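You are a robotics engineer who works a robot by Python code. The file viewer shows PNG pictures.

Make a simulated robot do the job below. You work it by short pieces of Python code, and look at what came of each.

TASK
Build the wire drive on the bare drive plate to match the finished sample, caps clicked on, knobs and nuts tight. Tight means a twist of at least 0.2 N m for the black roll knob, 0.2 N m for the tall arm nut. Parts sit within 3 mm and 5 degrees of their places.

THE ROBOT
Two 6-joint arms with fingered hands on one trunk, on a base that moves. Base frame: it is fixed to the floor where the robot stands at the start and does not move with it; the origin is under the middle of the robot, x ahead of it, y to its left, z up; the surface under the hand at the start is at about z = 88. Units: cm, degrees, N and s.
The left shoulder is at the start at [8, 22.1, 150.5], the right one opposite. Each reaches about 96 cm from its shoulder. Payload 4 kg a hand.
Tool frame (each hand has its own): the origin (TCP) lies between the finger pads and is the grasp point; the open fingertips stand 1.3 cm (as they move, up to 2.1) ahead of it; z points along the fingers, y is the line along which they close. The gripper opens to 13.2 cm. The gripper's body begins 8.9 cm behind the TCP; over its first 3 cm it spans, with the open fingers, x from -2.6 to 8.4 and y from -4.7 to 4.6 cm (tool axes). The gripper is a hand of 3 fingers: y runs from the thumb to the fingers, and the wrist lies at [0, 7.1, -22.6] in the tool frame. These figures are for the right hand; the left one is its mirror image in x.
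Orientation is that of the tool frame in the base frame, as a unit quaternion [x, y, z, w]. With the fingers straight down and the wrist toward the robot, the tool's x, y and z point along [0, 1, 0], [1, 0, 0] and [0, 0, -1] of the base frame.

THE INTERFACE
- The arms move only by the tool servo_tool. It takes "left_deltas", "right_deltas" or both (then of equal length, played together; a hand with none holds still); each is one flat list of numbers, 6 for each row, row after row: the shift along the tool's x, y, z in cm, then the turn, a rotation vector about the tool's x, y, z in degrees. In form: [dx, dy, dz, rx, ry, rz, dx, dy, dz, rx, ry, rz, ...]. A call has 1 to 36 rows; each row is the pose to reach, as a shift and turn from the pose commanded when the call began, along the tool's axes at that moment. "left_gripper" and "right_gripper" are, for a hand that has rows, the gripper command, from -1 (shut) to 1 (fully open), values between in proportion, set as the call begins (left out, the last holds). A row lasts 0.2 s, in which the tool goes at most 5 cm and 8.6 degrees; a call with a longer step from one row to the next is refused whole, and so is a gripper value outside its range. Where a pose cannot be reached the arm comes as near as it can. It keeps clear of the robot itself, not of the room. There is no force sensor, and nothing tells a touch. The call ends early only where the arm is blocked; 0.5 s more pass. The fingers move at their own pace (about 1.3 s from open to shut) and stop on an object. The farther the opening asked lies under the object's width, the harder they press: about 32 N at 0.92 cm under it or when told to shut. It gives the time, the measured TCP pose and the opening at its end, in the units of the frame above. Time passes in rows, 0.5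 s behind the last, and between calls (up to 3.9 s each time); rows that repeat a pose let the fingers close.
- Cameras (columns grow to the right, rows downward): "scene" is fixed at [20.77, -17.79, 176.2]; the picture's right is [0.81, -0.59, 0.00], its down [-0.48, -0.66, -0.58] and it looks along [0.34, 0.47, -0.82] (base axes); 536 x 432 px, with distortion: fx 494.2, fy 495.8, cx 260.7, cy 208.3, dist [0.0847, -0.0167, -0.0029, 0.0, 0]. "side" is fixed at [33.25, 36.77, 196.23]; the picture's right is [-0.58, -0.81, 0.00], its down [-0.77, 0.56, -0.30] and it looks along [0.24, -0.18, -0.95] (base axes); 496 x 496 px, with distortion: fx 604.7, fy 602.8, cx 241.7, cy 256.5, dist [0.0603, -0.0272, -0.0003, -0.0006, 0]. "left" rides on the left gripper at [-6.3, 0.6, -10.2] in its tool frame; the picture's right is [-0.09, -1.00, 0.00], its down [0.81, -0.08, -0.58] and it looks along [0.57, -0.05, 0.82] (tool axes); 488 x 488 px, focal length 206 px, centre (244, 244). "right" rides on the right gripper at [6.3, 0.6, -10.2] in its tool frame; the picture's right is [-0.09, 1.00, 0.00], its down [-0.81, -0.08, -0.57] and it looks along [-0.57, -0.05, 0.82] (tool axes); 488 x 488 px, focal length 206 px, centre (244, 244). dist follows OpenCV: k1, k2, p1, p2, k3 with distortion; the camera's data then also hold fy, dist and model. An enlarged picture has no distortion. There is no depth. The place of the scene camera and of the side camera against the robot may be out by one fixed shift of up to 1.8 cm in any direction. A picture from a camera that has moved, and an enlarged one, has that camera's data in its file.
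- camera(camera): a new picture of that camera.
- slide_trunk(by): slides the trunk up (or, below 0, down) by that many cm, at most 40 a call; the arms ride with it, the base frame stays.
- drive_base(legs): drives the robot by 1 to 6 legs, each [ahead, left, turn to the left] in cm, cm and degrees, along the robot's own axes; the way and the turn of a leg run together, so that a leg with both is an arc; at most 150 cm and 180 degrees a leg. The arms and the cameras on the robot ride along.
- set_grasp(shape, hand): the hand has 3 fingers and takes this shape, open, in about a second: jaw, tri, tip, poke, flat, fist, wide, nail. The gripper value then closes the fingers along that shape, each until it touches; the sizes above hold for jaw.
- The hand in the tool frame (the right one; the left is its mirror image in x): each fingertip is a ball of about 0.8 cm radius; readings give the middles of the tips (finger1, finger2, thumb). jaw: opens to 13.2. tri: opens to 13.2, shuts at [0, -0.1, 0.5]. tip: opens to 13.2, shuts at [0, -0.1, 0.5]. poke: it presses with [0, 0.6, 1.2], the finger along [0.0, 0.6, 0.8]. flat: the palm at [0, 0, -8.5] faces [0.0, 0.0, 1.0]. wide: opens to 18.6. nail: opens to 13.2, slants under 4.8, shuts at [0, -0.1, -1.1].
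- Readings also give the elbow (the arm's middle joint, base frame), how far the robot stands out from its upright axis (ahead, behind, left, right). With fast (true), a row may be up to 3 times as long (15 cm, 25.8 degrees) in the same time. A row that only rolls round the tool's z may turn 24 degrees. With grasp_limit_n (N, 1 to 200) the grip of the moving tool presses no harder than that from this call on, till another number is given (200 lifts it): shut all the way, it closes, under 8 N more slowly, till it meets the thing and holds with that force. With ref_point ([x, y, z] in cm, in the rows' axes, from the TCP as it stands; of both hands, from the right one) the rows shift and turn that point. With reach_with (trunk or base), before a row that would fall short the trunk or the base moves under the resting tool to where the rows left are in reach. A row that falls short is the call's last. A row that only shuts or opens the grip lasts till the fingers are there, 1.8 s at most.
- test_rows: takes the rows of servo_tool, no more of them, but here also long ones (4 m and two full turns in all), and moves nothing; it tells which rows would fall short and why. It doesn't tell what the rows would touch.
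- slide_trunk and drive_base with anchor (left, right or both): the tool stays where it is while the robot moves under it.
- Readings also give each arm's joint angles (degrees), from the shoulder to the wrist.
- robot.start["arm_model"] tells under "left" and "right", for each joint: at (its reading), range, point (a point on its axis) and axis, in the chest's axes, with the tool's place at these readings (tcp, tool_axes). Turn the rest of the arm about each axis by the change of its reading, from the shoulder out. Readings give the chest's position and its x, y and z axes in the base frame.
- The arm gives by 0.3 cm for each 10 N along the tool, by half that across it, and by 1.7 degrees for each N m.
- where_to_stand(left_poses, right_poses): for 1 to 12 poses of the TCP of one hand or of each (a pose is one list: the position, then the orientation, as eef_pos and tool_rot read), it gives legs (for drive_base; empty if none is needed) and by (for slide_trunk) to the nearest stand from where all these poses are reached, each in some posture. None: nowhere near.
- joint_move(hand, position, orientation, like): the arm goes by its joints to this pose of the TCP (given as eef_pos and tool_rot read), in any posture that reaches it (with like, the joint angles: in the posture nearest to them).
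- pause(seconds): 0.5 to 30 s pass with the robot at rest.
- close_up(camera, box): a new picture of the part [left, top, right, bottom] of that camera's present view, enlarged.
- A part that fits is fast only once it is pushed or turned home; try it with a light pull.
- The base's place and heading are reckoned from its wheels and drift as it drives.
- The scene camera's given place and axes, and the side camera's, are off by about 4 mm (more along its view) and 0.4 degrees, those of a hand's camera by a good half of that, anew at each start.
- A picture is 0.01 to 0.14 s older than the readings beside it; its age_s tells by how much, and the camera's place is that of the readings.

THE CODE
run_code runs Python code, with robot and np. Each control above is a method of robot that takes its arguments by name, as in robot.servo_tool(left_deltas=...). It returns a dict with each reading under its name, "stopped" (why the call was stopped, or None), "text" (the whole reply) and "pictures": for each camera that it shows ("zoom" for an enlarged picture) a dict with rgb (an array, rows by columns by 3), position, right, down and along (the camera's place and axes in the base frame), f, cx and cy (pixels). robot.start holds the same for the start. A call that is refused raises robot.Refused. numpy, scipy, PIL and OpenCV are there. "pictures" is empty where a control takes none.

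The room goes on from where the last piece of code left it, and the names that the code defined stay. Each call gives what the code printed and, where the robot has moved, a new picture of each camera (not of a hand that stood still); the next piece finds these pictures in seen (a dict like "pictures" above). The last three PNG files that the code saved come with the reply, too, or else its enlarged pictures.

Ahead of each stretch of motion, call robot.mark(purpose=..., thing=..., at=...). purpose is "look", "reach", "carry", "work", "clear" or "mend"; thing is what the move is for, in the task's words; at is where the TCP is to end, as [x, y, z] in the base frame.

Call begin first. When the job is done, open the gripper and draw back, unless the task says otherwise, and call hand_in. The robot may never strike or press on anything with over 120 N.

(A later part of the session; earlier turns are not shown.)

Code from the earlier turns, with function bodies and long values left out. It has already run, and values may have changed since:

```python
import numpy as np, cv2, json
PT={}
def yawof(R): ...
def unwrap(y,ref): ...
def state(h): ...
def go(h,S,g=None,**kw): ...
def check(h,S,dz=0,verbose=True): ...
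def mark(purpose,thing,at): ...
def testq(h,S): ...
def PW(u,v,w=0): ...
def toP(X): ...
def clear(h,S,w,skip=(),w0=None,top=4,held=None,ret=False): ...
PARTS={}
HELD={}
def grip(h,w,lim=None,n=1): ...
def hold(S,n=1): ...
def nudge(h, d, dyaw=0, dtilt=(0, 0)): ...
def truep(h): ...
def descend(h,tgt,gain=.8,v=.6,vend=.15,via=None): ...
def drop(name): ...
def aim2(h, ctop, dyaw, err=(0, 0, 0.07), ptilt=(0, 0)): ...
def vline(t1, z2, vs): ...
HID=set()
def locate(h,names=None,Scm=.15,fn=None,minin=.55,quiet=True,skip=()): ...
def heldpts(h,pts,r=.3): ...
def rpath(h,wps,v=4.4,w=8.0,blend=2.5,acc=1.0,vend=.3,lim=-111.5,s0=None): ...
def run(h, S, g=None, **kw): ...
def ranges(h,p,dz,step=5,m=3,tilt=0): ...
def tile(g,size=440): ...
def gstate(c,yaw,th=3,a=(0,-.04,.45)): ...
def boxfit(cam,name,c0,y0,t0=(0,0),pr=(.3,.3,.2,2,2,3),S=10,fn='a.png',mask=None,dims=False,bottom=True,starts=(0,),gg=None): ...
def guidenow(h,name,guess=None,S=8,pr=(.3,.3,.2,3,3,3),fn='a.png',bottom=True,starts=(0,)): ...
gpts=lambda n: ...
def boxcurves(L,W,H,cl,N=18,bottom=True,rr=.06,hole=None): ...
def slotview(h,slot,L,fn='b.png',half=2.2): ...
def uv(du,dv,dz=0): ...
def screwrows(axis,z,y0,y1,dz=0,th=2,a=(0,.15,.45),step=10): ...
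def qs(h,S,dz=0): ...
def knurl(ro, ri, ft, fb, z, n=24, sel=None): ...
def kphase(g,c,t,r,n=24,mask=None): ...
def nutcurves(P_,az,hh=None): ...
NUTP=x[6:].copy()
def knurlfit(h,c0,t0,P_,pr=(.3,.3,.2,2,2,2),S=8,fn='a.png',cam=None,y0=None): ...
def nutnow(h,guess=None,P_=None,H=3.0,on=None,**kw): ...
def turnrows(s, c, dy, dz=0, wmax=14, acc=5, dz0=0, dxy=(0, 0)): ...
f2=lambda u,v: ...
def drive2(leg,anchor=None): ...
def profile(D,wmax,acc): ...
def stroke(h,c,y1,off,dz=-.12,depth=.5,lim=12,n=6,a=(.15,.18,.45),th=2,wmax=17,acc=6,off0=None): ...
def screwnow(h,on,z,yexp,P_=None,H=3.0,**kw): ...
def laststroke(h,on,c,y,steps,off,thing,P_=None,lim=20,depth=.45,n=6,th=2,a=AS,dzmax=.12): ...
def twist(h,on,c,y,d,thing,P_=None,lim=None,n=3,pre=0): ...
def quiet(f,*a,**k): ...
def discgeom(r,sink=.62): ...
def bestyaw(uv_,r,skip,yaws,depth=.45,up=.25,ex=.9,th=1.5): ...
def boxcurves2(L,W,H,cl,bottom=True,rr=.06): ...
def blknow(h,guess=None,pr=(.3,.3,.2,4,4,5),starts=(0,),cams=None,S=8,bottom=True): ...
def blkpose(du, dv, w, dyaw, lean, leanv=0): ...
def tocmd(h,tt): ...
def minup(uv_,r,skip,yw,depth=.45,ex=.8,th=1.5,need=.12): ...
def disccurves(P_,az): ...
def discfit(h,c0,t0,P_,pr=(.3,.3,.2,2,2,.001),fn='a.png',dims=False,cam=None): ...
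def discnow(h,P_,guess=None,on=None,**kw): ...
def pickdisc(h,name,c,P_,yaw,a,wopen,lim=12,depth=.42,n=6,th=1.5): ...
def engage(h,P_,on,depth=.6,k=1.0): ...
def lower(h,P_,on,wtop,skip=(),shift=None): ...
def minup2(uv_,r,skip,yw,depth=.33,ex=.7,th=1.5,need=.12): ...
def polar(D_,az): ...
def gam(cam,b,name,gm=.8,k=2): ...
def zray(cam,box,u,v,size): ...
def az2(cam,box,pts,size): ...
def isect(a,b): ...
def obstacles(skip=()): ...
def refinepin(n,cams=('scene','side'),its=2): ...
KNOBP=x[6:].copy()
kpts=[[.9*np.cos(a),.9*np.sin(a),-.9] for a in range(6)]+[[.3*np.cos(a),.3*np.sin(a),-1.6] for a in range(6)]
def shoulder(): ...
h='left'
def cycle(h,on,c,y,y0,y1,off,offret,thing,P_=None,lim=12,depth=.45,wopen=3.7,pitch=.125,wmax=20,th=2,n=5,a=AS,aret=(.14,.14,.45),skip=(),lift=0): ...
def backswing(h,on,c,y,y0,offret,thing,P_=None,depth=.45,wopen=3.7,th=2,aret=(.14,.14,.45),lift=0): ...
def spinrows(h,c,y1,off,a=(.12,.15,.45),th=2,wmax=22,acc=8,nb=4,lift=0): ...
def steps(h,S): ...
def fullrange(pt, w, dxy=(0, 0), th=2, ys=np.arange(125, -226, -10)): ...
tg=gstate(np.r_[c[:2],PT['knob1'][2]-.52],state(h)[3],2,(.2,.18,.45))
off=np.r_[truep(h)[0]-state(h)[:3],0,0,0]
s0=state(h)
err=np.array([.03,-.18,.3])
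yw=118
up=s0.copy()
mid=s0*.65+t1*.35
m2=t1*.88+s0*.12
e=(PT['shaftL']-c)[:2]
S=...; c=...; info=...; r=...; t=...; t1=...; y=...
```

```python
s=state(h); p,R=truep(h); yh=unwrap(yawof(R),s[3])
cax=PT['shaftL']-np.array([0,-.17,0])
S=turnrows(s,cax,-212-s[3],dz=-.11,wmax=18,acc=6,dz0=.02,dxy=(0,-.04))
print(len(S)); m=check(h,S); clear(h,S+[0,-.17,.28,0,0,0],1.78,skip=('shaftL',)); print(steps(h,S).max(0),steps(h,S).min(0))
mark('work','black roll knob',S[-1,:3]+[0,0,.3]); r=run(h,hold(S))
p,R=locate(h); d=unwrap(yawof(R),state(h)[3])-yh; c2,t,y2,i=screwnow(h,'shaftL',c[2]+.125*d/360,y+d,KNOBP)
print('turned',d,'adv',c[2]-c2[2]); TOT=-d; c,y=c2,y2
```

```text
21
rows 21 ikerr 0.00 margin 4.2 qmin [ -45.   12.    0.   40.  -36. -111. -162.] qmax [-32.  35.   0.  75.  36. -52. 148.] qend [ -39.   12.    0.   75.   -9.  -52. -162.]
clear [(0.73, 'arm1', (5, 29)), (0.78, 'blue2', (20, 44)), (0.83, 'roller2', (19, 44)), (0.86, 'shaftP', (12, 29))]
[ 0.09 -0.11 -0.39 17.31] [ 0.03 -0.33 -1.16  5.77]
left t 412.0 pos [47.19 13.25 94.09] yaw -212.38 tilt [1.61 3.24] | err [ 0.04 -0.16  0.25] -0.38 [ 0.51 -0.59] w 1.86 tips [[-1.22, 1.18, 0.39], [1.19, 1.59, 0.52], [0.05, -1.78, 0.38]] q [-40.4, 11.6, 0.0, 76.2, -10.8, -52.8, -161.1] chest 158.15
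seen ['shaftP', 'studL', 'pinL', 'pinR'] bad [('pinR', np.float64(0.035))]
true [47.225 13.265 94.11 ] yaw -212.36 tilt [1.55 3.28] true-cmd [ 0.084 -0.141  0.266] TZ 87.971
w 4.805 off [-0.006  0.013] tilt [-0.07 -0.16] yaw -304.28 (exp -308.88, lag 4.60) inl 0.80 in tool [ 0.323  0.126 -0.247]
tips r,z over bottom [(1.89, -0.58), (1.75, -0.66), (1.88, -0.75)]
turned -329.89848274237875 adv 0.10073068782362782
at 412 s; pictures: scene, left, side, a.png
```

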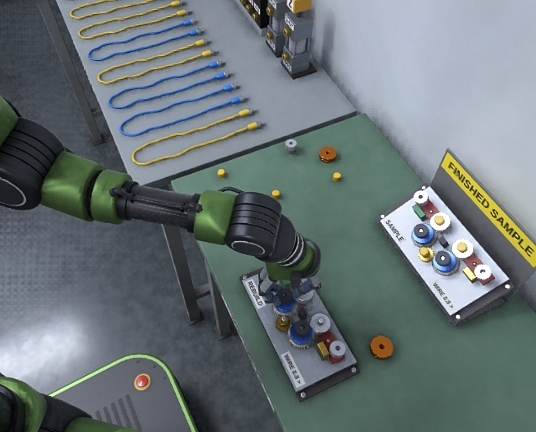

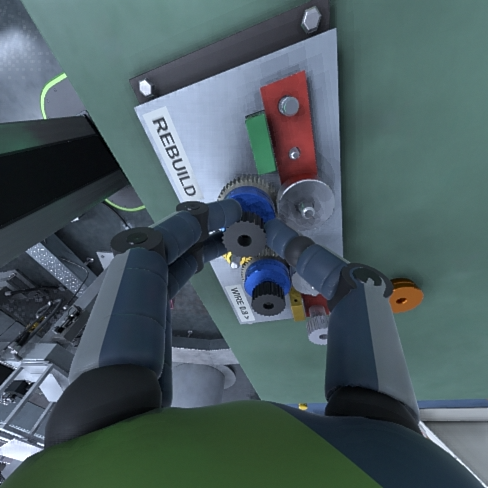

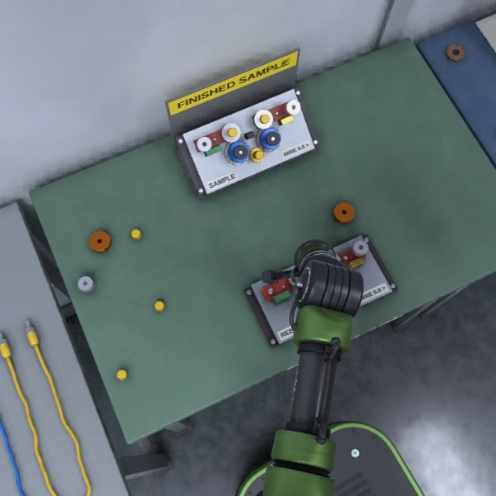

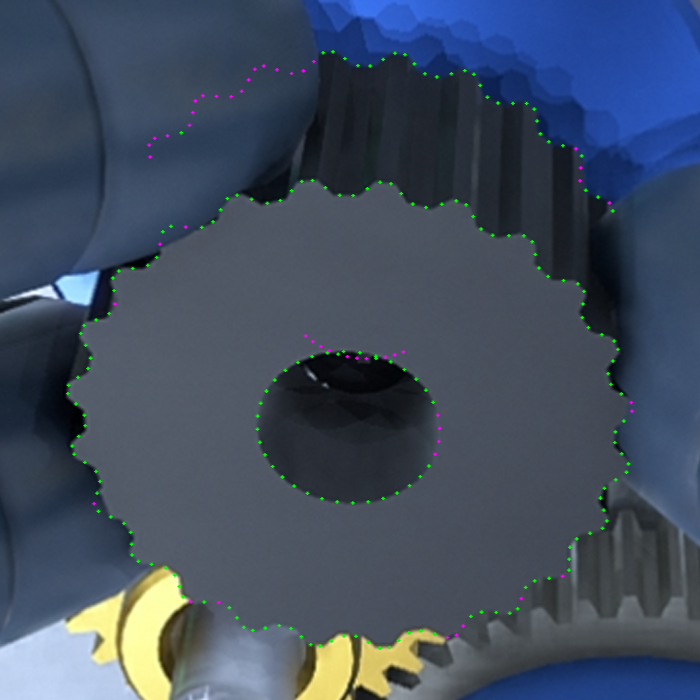

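```python
offs=np.array([.05,-.15,.25]); offret=np.array([.03,-.18,.26])
S=spinrows(h,np.r_[PT['shaftL'][:2],c[2]-.48],119,offret,a=(.16,.18,.45),wmax=23,acc=9,lift=.45); print(steps(h,S)[:5]); clear(h,S+np.r_[offret,0,0,0],3.4,skip=('shaftL',)); check(h,S)
r=cycle(h,'shaftL',c,y,119,-212,offs,offret,'black roll knob',P_=KNOBP,wopen=3.4,lift=.45,depth=.48,aret=(.16,.18,.45),a=(.22,.22,.45)); c,y=r; TOT+=331
```

```text
[[  0.54   0.76  -0.13  -7.63]
 [  0.05   0.31   0.44 -15.25]
 [  0.08   0.32   0.78 -21.92]
 [  0.09   0.29   0.9  -21.92]
 [  0.1    0.22   1.   -21.92]]
clear [(0.65, 'arm1', (1, 44)), (1.03, 'shaftP', (12, 44)), (1.16, 'blue2', (17, 44)), (1.2, 'blk', (17, 44))]
rows 18 ikerr 0.00 margin 2.7 qmin [ -45.   11.    0.   39.  -38. -112. -151.] qmax [-32.  36.   0.  76.  38. -51. 158.] qend [-37.  11.   0.  76.  14. -51. 157.]
seen ['shaftP', 'studL', 'pinL'] bad []
true [47.227 12.881 94.33 ] yaw 118.67 tilt [2.04 0.86] true-cmd [ 0.048 -0.241  0.264] TZ 87.971
w 4.810 off [-0.004 -0.003] tilt [-0.06 -0.12] yaw -304.21 (exp -304.28, lag 0.08) inl 0.92 in tool [ 0.157  0.264 -0.031]
tips r,z over bottom [(2.6, -0.43), (2.55, -0.49), (2.83, -0.5)]
left t 423.0 pos [47.17 13.2  94.12] yaw -212.17 tilt [1.26 1.48] | err [-0.06 -0.05  0.15] -0.17 [ 0.2  -0.21] w 1.78 tips [[-1.16, 1.26, 0.45], [1.11, 1.75, 0.48], [-0.01, -1.65, 0.29]] q [-41.0, 10.7, 0.0, 77.1, -12.7, -51.4, -159.7] chest 158.08
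seen ['shaftP', 'studL', 'pinL', 'pinR'] bad [('pinR', np.float64(0.04))]
true [47.243 13.188 94.158] yaw -212.22 tilt [1.26 1.46] true-cmd [ 0.01  -0.056  0.194] TZ 87.971
w 4.747 off [0.002 0.014] tilt [0.03 0.02] yaw -632.48 (exp -635.10, lag 2.62) inl 0.73 in tool [ 0.26   0.166 -0.146]
tips r,z over bottom [(1.81, -0.55), (1.81, -0.58), (1.82, -0.49)]
== hand turned -330.9, advance 0.063 (full: 0.115)
at 423 s; pictures: scene, side, a.png
```

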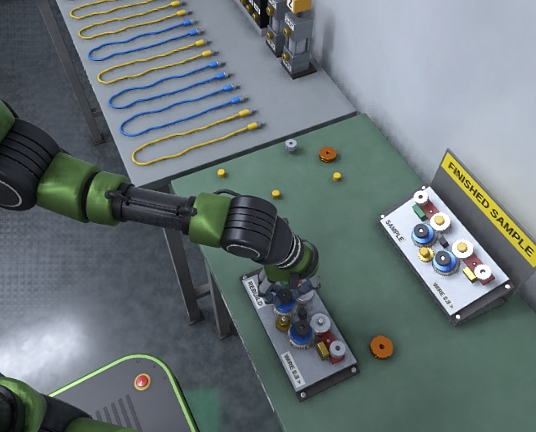

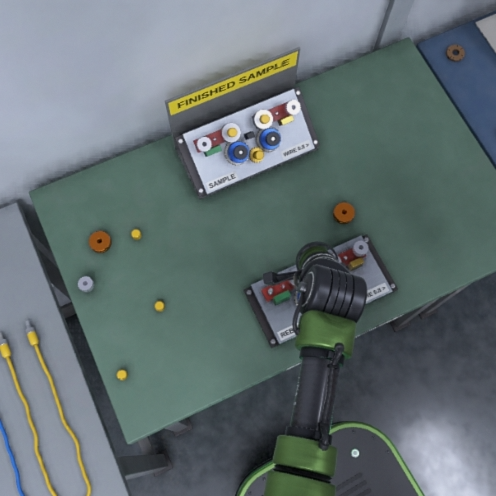

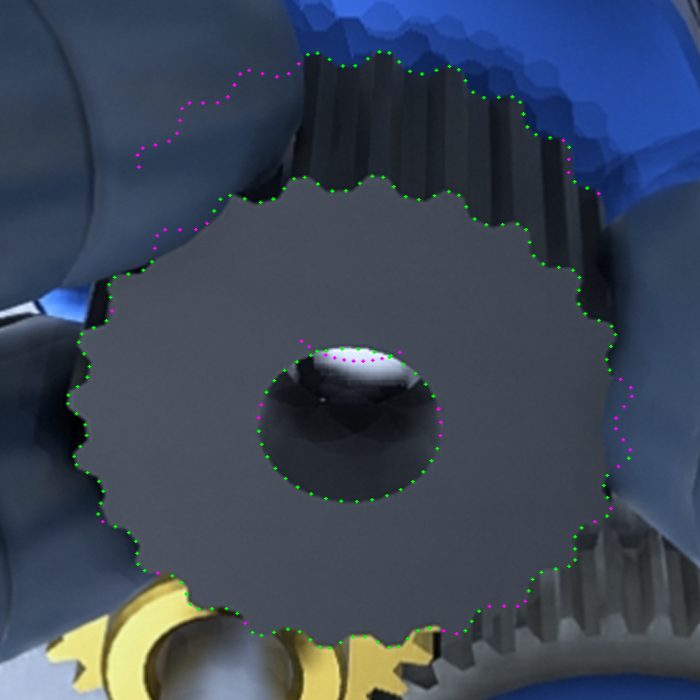

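```python
offs=np.array([.03,-.11,.23]); offret=np.array([.04,-.21,.26])
c[2]=PW(0,0,4.71)[2]
for lift in(.5,.6):
    r=cycle(h,'shaftL',c,y,119,-212,offs,offret,'black roll knob',P_=KNOBP,wopen=3.4,lift=lift,depth=.48,aret=(.18,.18,.45),a=(.22,.22,.45)); c,y=r; TOT+=331
print(TOT)
```

```text
seen ['shaftP', 'studL', 'pinL'] bad []
true [47.223 12.91  94.25 ] yaw 118.63 tilt [1.83 0.74] true-cmd [ 0.037 -0.255  0.275] TZ 87.971
w 4.691 off [-0.007 -0.004] tilt [-0.12 -0.2 ] yaw -632.45 (exp -632.48, lag 0.03) inl 0.87 in tool [0.172 0.236 0.005]
tips r,z over bottom [(2.68, -0.5), (2.49, -0.41), (2.83, -0.48)]
left t 434.0 pos [47.29 13.23 93.97] yaw -212.32 tilt [1.62 1.54] | err [0.04 0.02 0.1 ] -0.32 [ 0.56 -0.15] w 1.86 tips [[-1.19, 1.33, 0.43], [1.15, 1.81, 0.55], [-0.01, -1.73, 0.24]] q [-41.0, 11.0, 0.0, 76.7, -12.8, -51.8, -159.8] chest 158.11
seen ['shaftP', 'studL', 'pinL', 'pinR'] bad []
true [47.29  13.215 94.008] yaw -212.29 tilt [1.62 1.58] true-cmd [0.041 0.009 0.14 ] TZ 87.971
w 4.560 off [0.001 0.015] tilt [-0.16 -0.1 ] yaw -959.38 (exp -963.37, lag 3.98) inl 0.71 in tool [ 0.306  0.191 -0.108]
tips r,z over bottom [(1.9, -0.48), (1.85, -0.6), (1.93, -0.42)]
== hand turned -330.9, advance 0.131 (full: 0.115)
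seen ['shaftP', 'studL', 'pinL'] bad []
true [47.305 12.876 94.107] yaw 118.63 tilt [1.93 0.74] true-cmd [ 0.129 -0.291  0.282] TZ 87.972
w 4.570 off [-0.002 -0.001] tilt [-0.16 -0.04] yaw -959.33 (exp -959.38, lag 0.05) inl 0.88 in tool [ 0.222  0.306 -0.014]
tips r,z over bottom [(2.67, -0.47), (2.39, -0.43), (2.88, -0.46)]
left t 445.4 pos [47.16 12.98 93.79] yaw -212.41 tilt [1.47 1.33] | err [-0.09 -0.23  0.04] -0.41 [ 0.41 -0.36] w 1.76 tips [[-1.2, 1.52, 0.52], [1.22, 1.66, 0.48], [0.01, -1.72, 0.45]] q [-41.0, 10.8, 0.0, 76.6, -12.8, -51.0, -159.7] chest 158.2
seen ['shaftP', 'studL', 'pinL', 'pinR'] bad []
true [47.259 13.087 93.898] yaw -212.37 tilt [1.42 1.31] true-cmd [ 0.002 -0.124  0.149] TZ 87.971
w 4.460 off [ 0.01 -0.  ] tilt [ 0.02 -0.03] yaw -1289.50 (exp -1290.33, lag 0.82) inl 0.81 in tool [ 0.19   0.217 -0.118]
tips r,z over bottom [(1.92, -0.58), (1.79, -0.56), (1.93, -0.63)]
== hand turned -331.0, advance 0.110 (full: 0.115)
1322.8984827423787
at 445 s; pictures: scene, side, a.png
```

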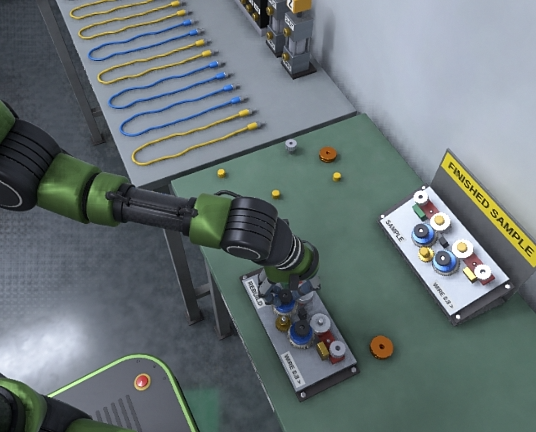

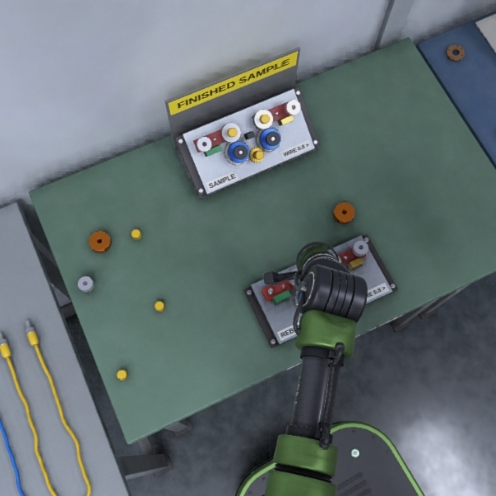

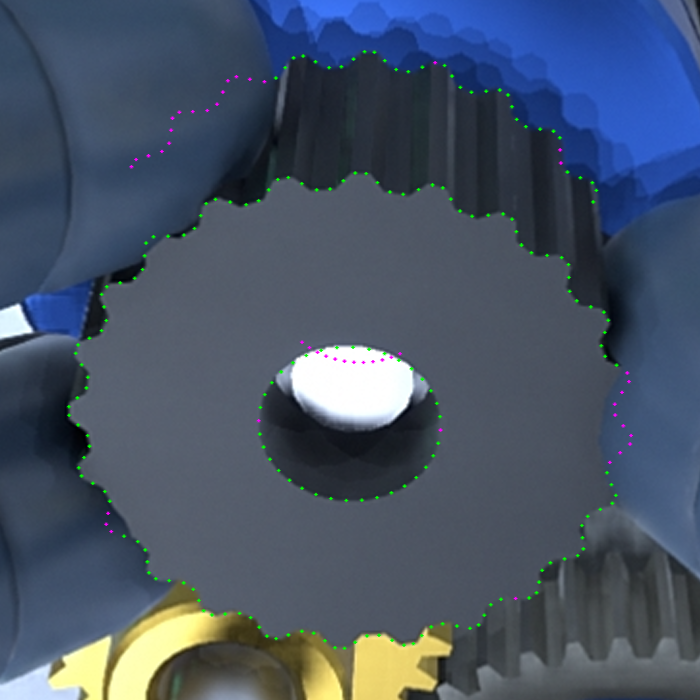

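```python
offret=np.array([.08,-.26,.27]); offs=np.array([-.03,-.2,.22])
c,y=backswing(h,'shaftL',c,y,119,offret,'black roll knob',KNOBP,depth=.48,wopen=3.4,aret=(.18,.18,.45),lift=.7)
c,y=laststroke(h,'shaftL',c,y,[7,14]+[18]*7+[15,12,10,7,5,3],offs,'black roll knob',KNOBP,lim=200,depth=.48,a=(.2,.24,.45),dzmax=.065,n=3)
```

```text
seen ['shaftP', 'studL', 'pinL'] bad []
true [47.157 12.98  93.894] yaw 118.87 tilt [1.93 0.42] true-cmd [ 0.014 -0.235  0.177] TZ 87.970
w 4.444 off [-0.011  0.   ] tilt [-0.08 -0.18] yaw -1289.46 (exp -1289.50, lag 0.04) inl 0.90 in tool [ 0.146  0.153 -0.107]
tips r,z over bottom [(2.7, -0.45), (2.57, -0.51), (2.82, -0.57)]
left t 454.7 pos [46.7  13.23 93.76] yaw -79.73 tilt [-1.69 -0.5 ] | err [-0.06 -0.23  0.08] 0.27 [ 0.28 -0.15] w 1.91 tips [[-1.19, 1.4, 0.42], [1.26, 1.67, 0.45], [-0.01, -1.51, 0.28]] q [-42.9, 32.7, 0.0, 43.1, -19.2, -108.8, -30.6] chest 158.2
seen ['shaftP', 'studL', 'pinL', 'pinR', 'orange1', 'cap1'] bad []
true [46.707 13.251 93.775] yaw -79.71 tilt [-1.79 -0.56] true-cmd [-0.054 -0.205  0.099] TZ 87.970
w 4.404 off [0.007 0.005] tilt [-0.03  0.08] yaw -1492.41 (exp -1488.04, lag -4.36) inl 0.70 in tool [ 0.227  0.257 -0.18 ]
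tips r,z over bottom [(1.83, -0.57), (1.77, -0.58), (1.77, -0.52)]
== hand turned -198.6, advance 0.040 (full: 0.069); yaw true-cmd 0.26
at 455 s; pictures: scene, left, side, a.png
```

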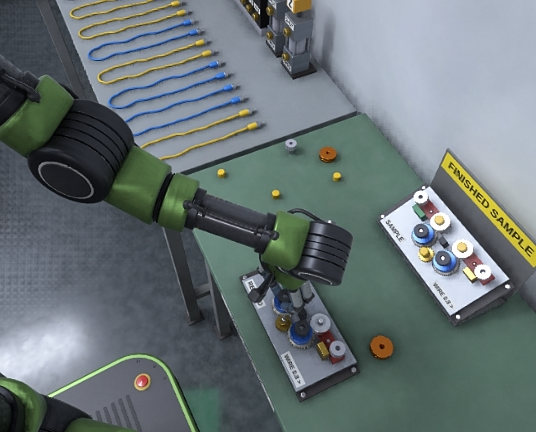

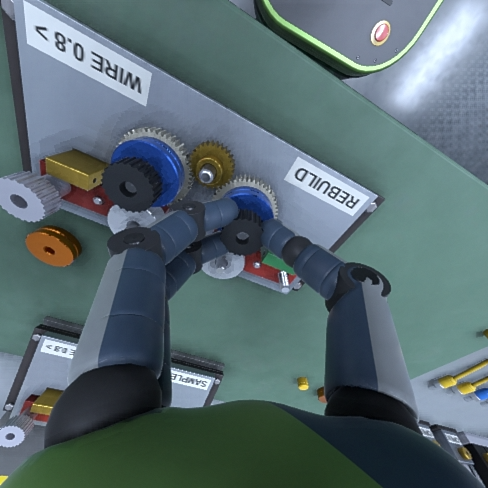

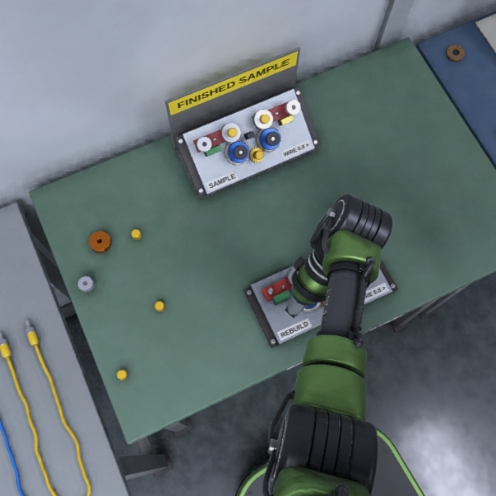

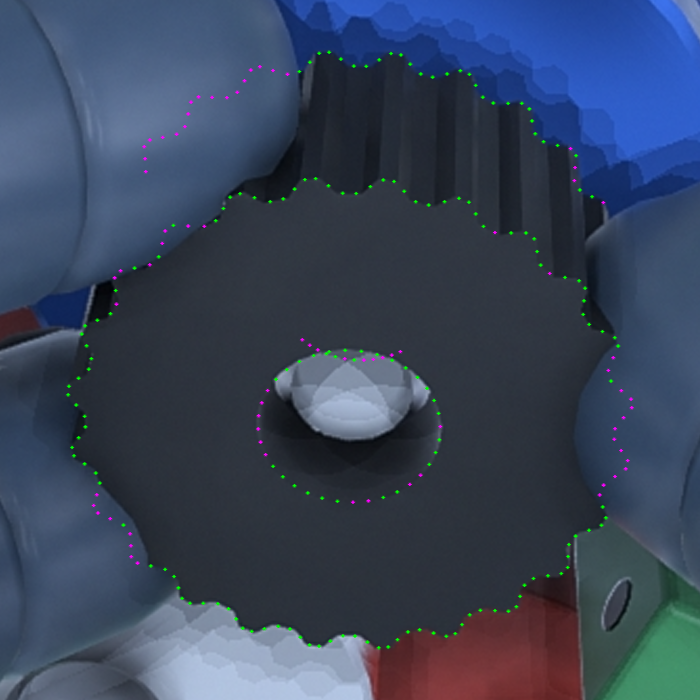

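```python
c,y=twist(h,'shaftL',c,y,13,'black roll knob',KNOBP)
```

```text
left t 455.8 pos [46.75 13.28 93.75] yaw -92.90 tilt [-1.74  0.04] | err [-0.06 -0.23  0.08] 0.08 [ 0.27 -0.07] w 1.9 tips [[-1.19, 1.4, 0.42], [1.26, 1.67, 0.45], [-0.01, -1.51, 0.28]] q [-44.0, 30.6, 0.0, 46.6, -25.5, -105.9, -42.6] chest 158.2
seen ['shaftP', 'pinL'] bad []
true [46.77  13.32  93.786] yaw -92.88 tilt [-1.73  0.09] true-cmd [-0.045 -0.19   0.109] TZ 87.970
w 4.410 off [0.016 0.019] tilt [-0.08  0.26] yaw -1503.64 (exp -1498.99, lag -4.64) inl 0.70 in tool [ 0.225  0.256 -0.176]
tips r,z over bottom [(1.83, -0.57), (1.77, -0.58), (1.77, -0.51)]
== hand turned -13.17, part turned -11.23; yaw true-cmd 0.09
at 456 s; pictures: scene, left, side, a.png
```

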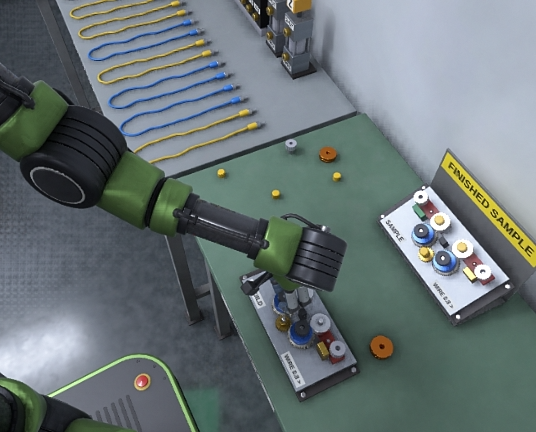

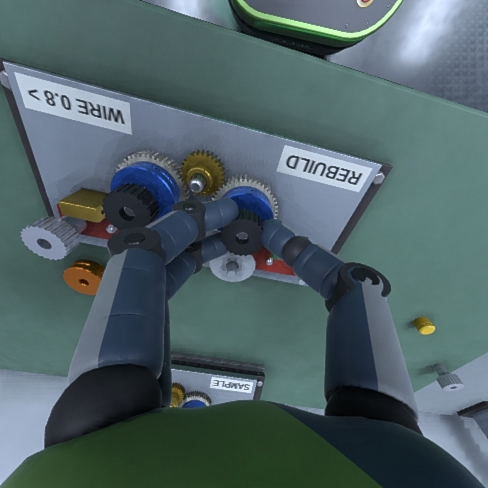

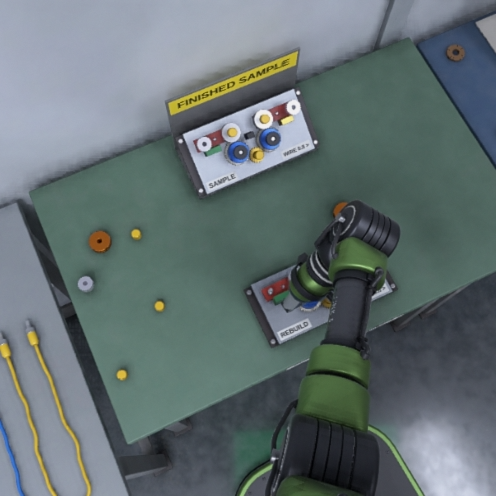

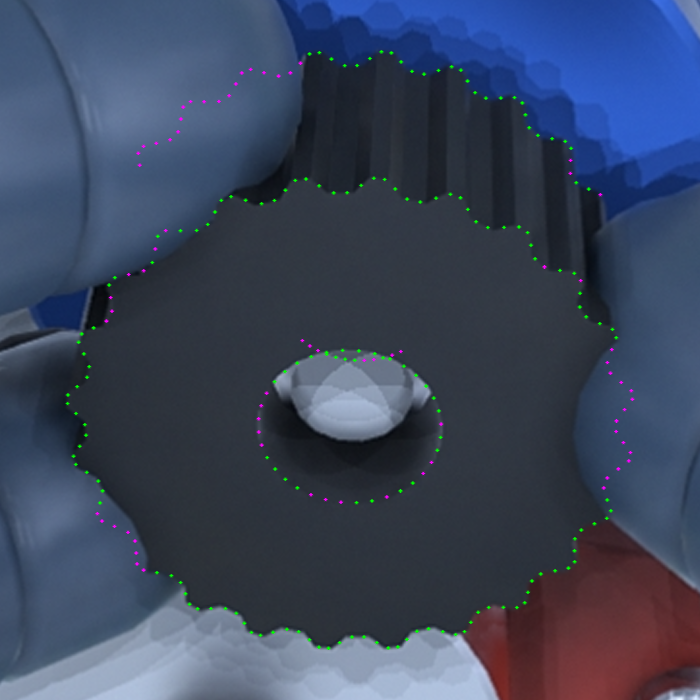

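```python
c,y=twist(h,'shaftL',c,y,13,'black roll knob',KNOBP)
```

```text
left t 456.9 pos [46.87 13.27 93.63] yaw -105.66 tilt [-1.76  0.01] | err [-0.02 -0.28 -0.04] 0.31 [ 0.17 -0.55] w 1.9 tips [[-1.19, 1.4, 0.42], [1.26, 1.67, 0.45], [0.02, -1.55, 0.27]] q [-45.1, 27.8, 0.0, 51.3, -31.0, -101.9, -53.8] chest 158.19
seen [] bad []
true [46.88  13.34  93.763] yaw -105.68 tilt [-1.73  0.03] true-cmd [-0.003 -0.207  0.086] TZ 87.970
w 4.375 off [ 0.051 -0.006] tilt [0.03 0.02] yaw -1514.79 (exp -1510.03, lag -4.75) inl 0.70 in tool [ 0.217  0.262 -0.162]
tips r,z over bottom [(1.82, -0.56), (1.77, -0.56), (1.81, -0.49)]
== hand turned -12.79, part turned -11.15; yaw true-cmd 0.30
at 457 s; pictures: scene, left, side, a.png
```

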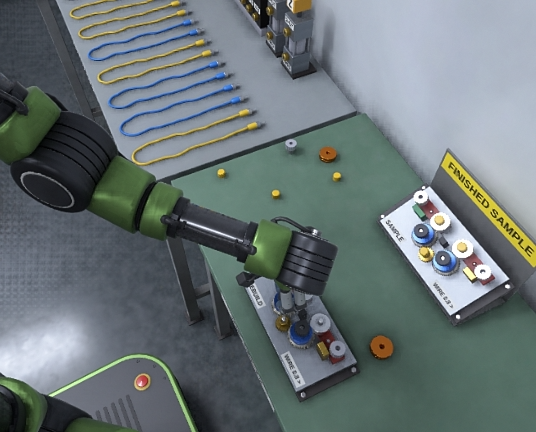

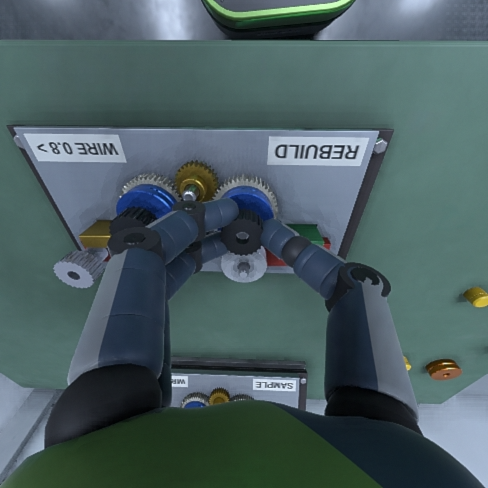

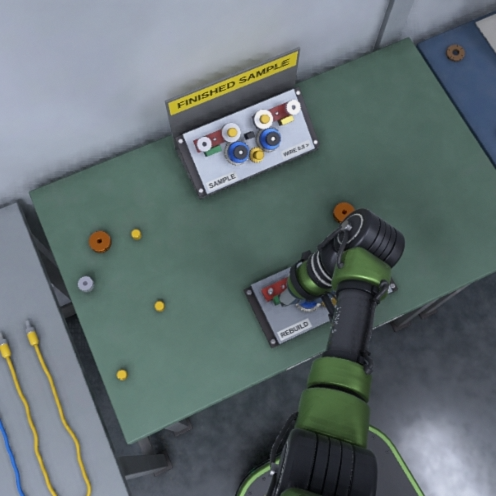

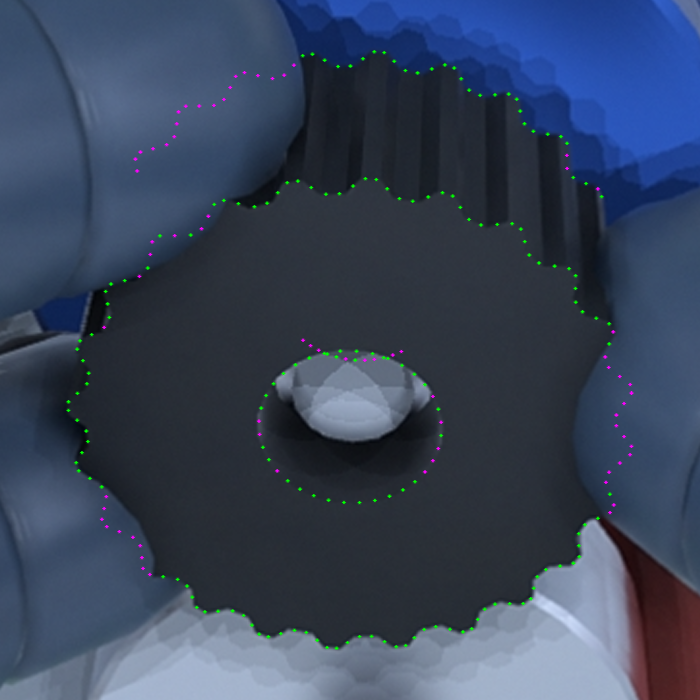

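```python
c,y=twist(h,'shaftL',c,y,10,'black roll knob',KNOBP,n=2)
```

```text
left t 457.7 pos [47.06 13.33 93.75] yaw -115.69 tilt [-1.54  0.58] | err [ 0.12 -0.23  0.08] 0.29 [ 0.27 -0.31] w 1.91 tips [[-1.19, 1.4, 0.42], [1.26, 1.67, 0.45], [-0.01, -1.46, 0.15]] q [-45.5, 25.9, 0.0, 54.4, -34.1, -97.9, -62.5] chest 158.2
seen ['cap1'] bad []
true [46.971 13.457 93.771] yaw -115.63 tilt [-1.62  0.58] true-cmd [ 0.037 -0.105  0.094] TZ 87.970
w 4.385 off [0.072 0.081] tilt [0.12 0.14] yaw -1522.99 (exp -1519.76, lag -3.23) inl 0.68 in tool [ 0.207  0.278 -0.166]
tips r,z over bottom [(1.8, -0.56), (1.76, -0.57), (1.74, -0.37)]
== hand turned -9.96, part turned -8.21; yaw true-cmd 0.33
at 458 s; pictures: scene, left, side, a.png
```

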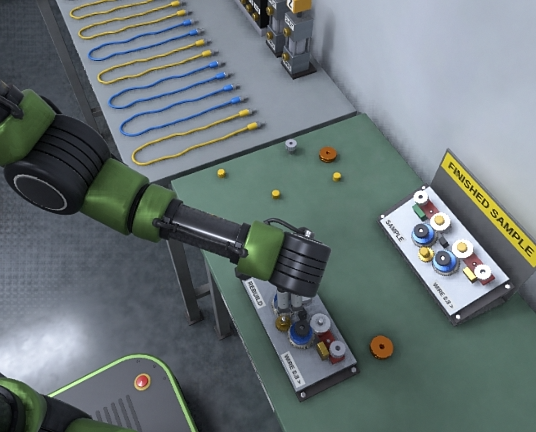

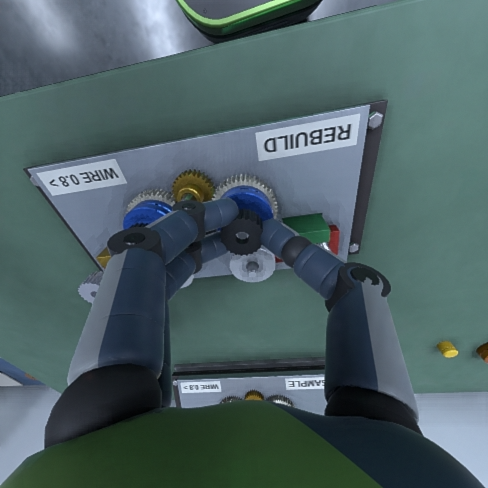

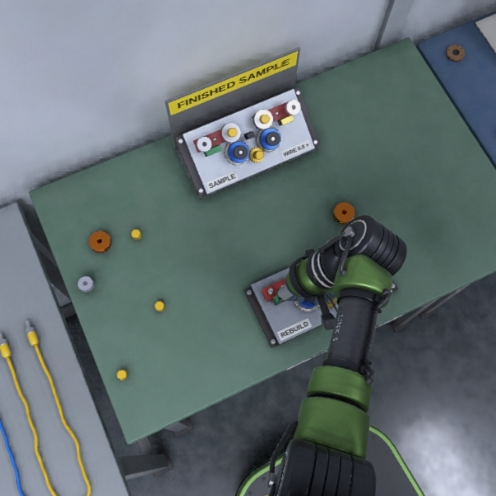

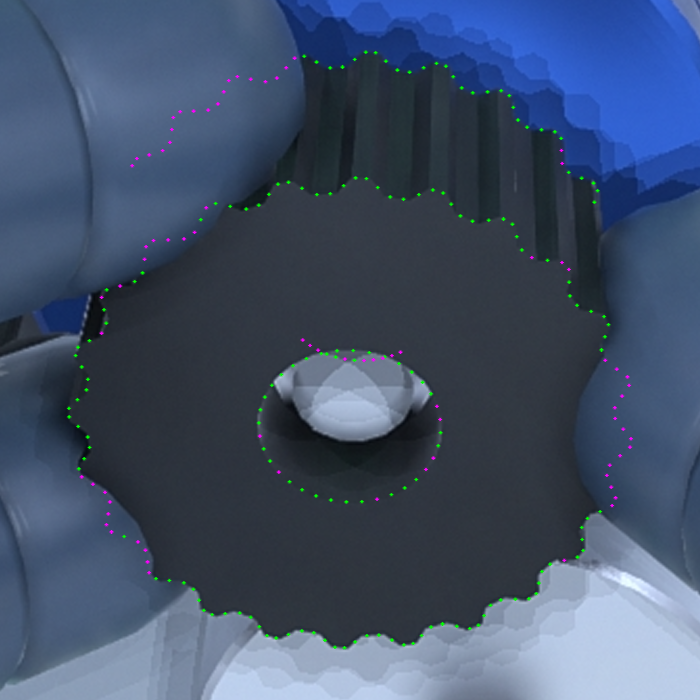

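```python
c,y=twist(h,'shaftL',c,y,13,'black roll knob',KNOBP,n=3)
```

```text
left t 458.9 pos [46.78 13.57 93.78] yaw -128.45 tilt [-1.27  1.29] | err [-0.24  0.02  0.11] 0.51 [0.29 0.02] w 1.91 tips [[-1.29, 1.27, 0.38], [1.18, 1.79, 0.5], [-0.01, -1.46, 0.15]] q [-45.9, 23.2, 0.0, 58.5, -36.7, -92.4, -73.6] chest 158.13
seen ['orange1'] bad []
true [46.775 13.54  93.804] yaw -128.39 tilt [-1.27  1.32] true-cmd [-0.251 -0.011  0.129] TZ 87.970
w 4.427 off [-0.023  0.018] tilt [0.03 0.17] yaw -1526.16 (exp -1529.37, lag 3.21) inl 0.67 in tool [ 0.431  0.278 -0.177]
tips r,z over bottom [(2.0, -0.52), (1.7, -0.63), (1.78, -0.38)]
== hand turned -12.75, part turned -3.16; yaw true-cmd 0.58
at 459 s; pictures: scene, left, side, a.png
```

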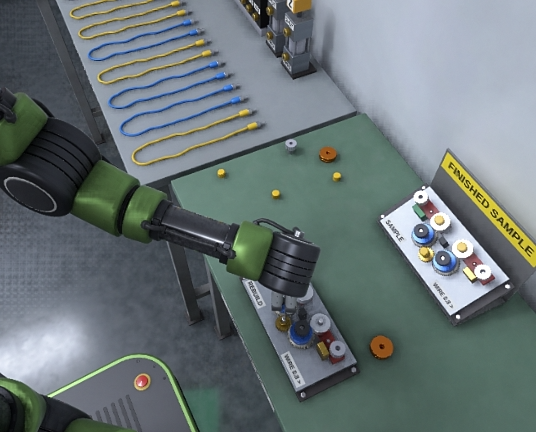

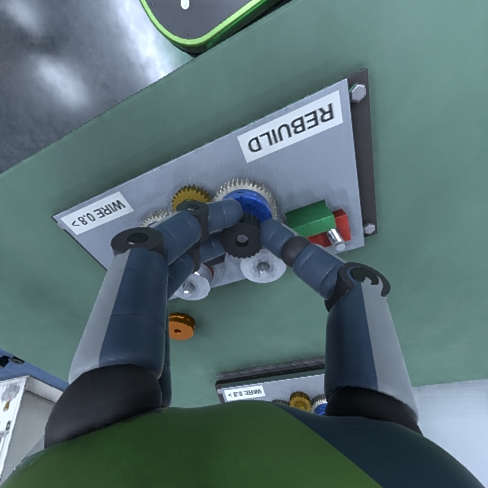

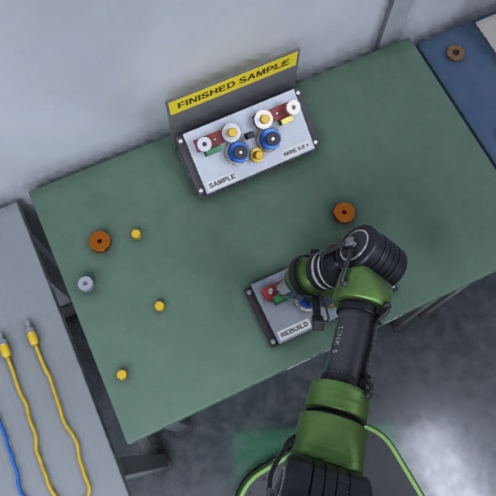

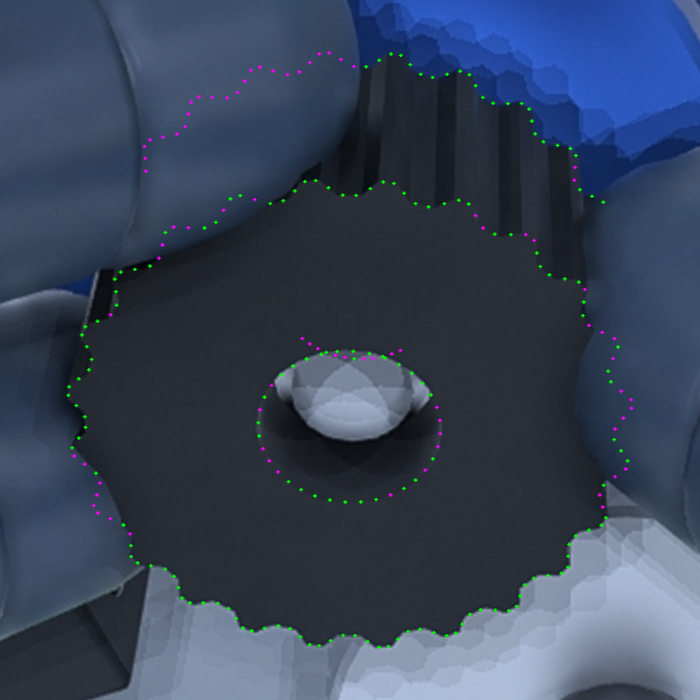

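```python
PARTS['knob1']=dict(c=np.r_[PT['shaftL'][:2],PW(0,0,2.39)[2]]); HID.add('shaftL')
mark('clear','black roll knob',state(h)[:3]); grip(h,3.4,200,n=1); HELD.pop(h,None)
p,R=locate(h); c,t,y,i=screwnow(h,'shaftL',c[2],y,KNOBP)
for dz in(0,-3,-6):
    print(dz,ranges(h,PT['nut2']+[0,0,-.3],dz),ranges(h,PT['nut2']+[0,0,3],dz))
print(ranges(h,PT['studL']+[0,0,3.3],0),ranges(h,PT['studL']+[0,0,1.3],0))
```

```text
left t 460.4 pos [47.15 13.45 93.71] yaw -129.43 tilt [-1.3   1.19] | err [ 0.13 -0.11  0.04] -0.47 [ 0.26 -0.08] w 3.5 tips [[-1.26, 2.49, 0.49], [1.2, 2.51, 0.49], [-0.08, -2.57, 0.41]] q [-45.9, 23.2, 0.0, 58.7, -37.1, -91.8, -74.4] chest 158.17
seen ['orange1'] bad []
true [47.06  13.377 93.86 ] yaw -129.45 tilt [-1.4   1.12] true-cmd [ 0.032 -0.169  0.179] TZ 87.970
w 4.396 off [0.046 0.029] tilt [-0.02  0.09] yaw -1525.29 (exp -1526.16, lag 0.87) inl 0.84 in tool [ 0.159  0.27  -0.087]
tips r,z over bottom [(2.65, -0.51), (2.48, -0.51), (2.83, -0.58)]
0 ['-175..-155(j7 -158..-121)', '145..170(j7 121..168)'] ['-175..-130(j7 -162..-99)', '120..165(j7 98..162)']
-3 ['-175..-130(j7 -162..-98)', '120..165(j7 97..161)'] ['-175..-110(j7 -164..-84)', '100..165(j7 83..163)']
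-6 ['-175..-110(j7 -163..-83)', '100..165(j7 82..163)'] ['-175..-95(j7 -165..-74)', '85..165(j7 74..165)']
['-210..-70(j7 -168..-29)', '-5..130(j7 30..162)'] ['-210..-55(j7 -167..-14)', '-20..135(j7 15..168)']
at 460 s; pictures: scene, left, side, a.png
```

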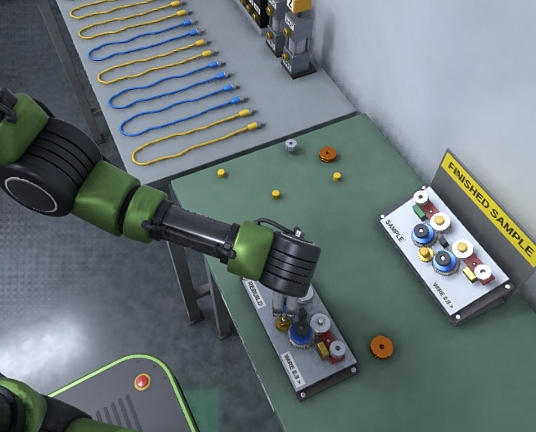

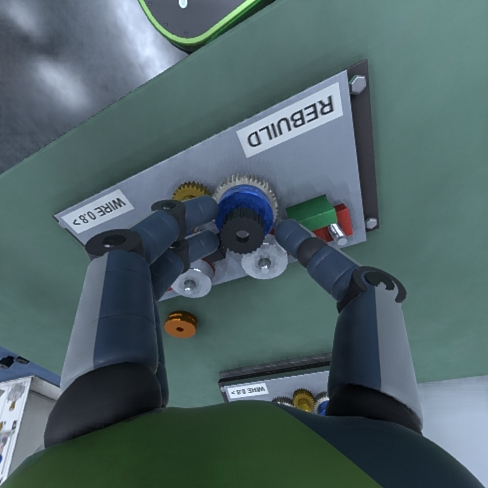

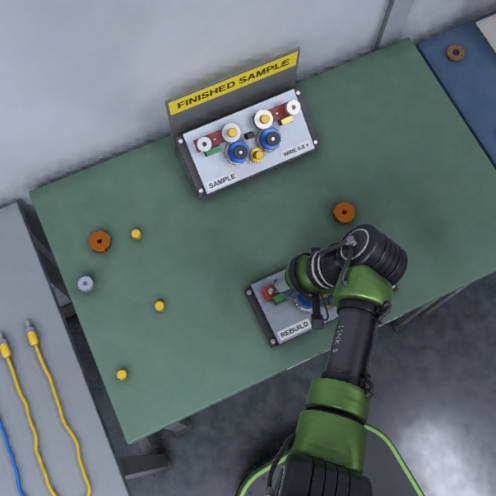

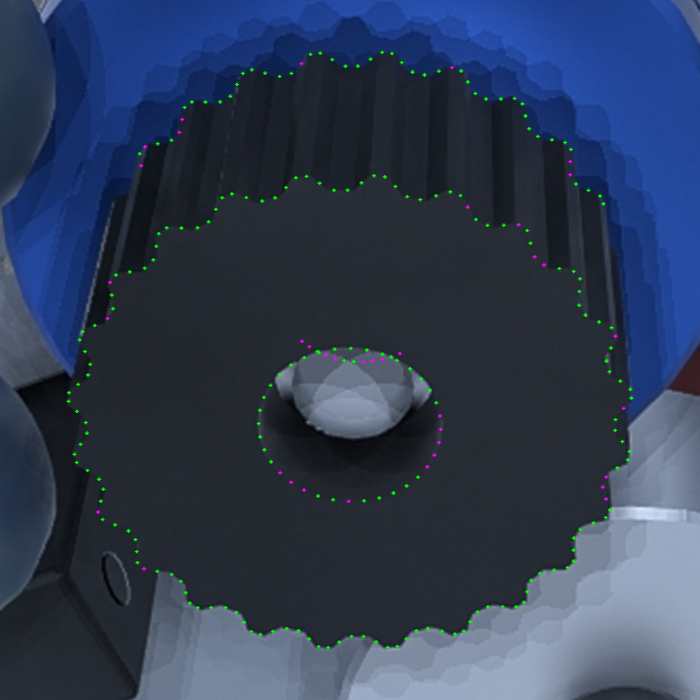

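```python
s0=state(h); yw=-166; err=np.array([.05,-.12,.3])
tg=gstate(PT['nut2']+[0,0,2.2],yw,2,(.2,.18,.45)); t1=tg.copy(); t1[:3]-=err
up=s0.copy(); up[2]+=2.6; mid=s0*.4+t1*.6; mid[2]=96.6
S=rpath(h,[up,mid,t1],v=4.2,blend=1.5,vend=.3); check(h,S); clear(h,S+np.r_[err,0,0,0],4.0,w0=3.4,skip=('knob1',))
t2=t1.copy(); t2[2]-=2.72; check(h,np.vstack([S,t2])); clear(h,np.linspace(t1,t2,4)+np.r_[err,0,0,0],4.0); testq(h,np.vstack([S,t2]))
```

```text
rows 19 ikerr 0.01 margin 19.2 qmin [ -45.   17.    0.   41.  -38.  -95. -148.] qmax [  0.  33.   0.  72. -20. -40. -75.] qend [   0.   33.    0.   41.  -20.  -40. -148.]
clear [(1.29, 'shaftL', (0, 14)), (1.47, 'green', (0, 44)), (1.53, 'blue2', (0, 14)), (1.56, 'shaftP', (0, 14))]
rows 20 ikerr 0.01 margin 5.2 qmin [ -45.   17.    0.   27.  -38.  -95. -148.] qmax [  0.  38.   0.  72. -20. -32. -75.] qend [   0.   38.    0.   27.  -24.  -32. -142.]
clear [(0.65, 'nut2', (3, 14)), (1.56, 'table', (3, 44)), (5.21, 'orange2', (3, 44)), (8.63, 'cap2', (3, 9))]
every row is in reach
at 460 s; pictures: scene, side
```

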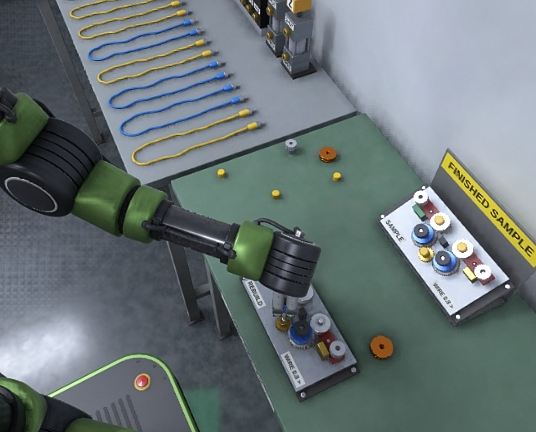

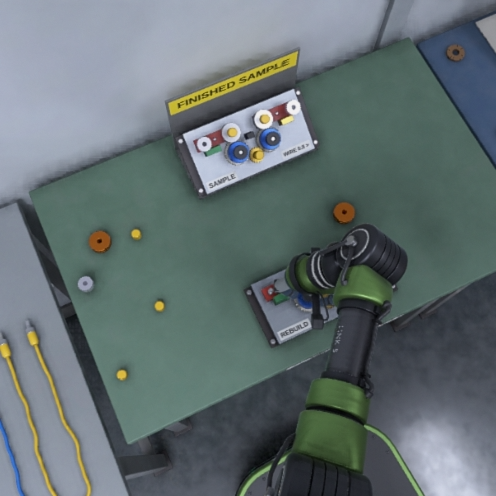

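```python
yw=-170
tg=gstate(PT['nut2']+[0,0,2.2],yw,2,(.2,.18,.45)); t1=tg.copy(); t1[:3]-=err
mid=s0*.4+t1*.6; mid[2]=96.6
S=rpath(h,[up,mid,t1],v=4.2,blend=1.5,vend=.3); check(h,S)
mark('reach','tall arm nut',PT['nut2']); r=run(h,hold(S),4.0); locate(h)
c,t,y,info=knurlfit(h,PT['nut2'],np.zeros(2),NUTP,pr=(.3,.3,.02,.5,.5,2)); print(c.round(3),t.round(2),y,info['inl'],PT['nut2'])
```

```text
rows 19 ikerr 0.01 margin 17.4 qmin [ -45.   17.    0.   42.  -38.  -95. -155.] qmax [  1.  33.   0.  72. -16. -39. -75.] qend [   1.   33.    0.   42.  -16.  -39. -155.]
left t 464.9 pos [72.92 44.17 93.81] yaw -170.21 tilt [-0.18  1.77] | err [ 0.13 -0.29  0.49] -0.21 [ 0.17 -0.2 ] w 4.01 tips [[-1.18, 2.77, 0.54], [1.2, 2.82, 0.47], [0.01, -2.89, 0.42]] q [0.0, 31.1, 0.0, 45.8, -16.0, -40.8, -154.6] chest 158.17
seen ['nut2', 'orange2', 'cap1'] bad []
true [72.962 44.155 93.759] yaw -170.25 tilt [-0.19  1.66] true-cmd [ 0.17  -0.301  0.44 ] TZ 87.971
[72.668 44.11  90.989] [-0.11  0.01] 6.5903840288354925 0.9588477366255144 [72.6691016  44.10702241 90.97970295]
at 465 s; pictures: scene, left, side, a.png
```

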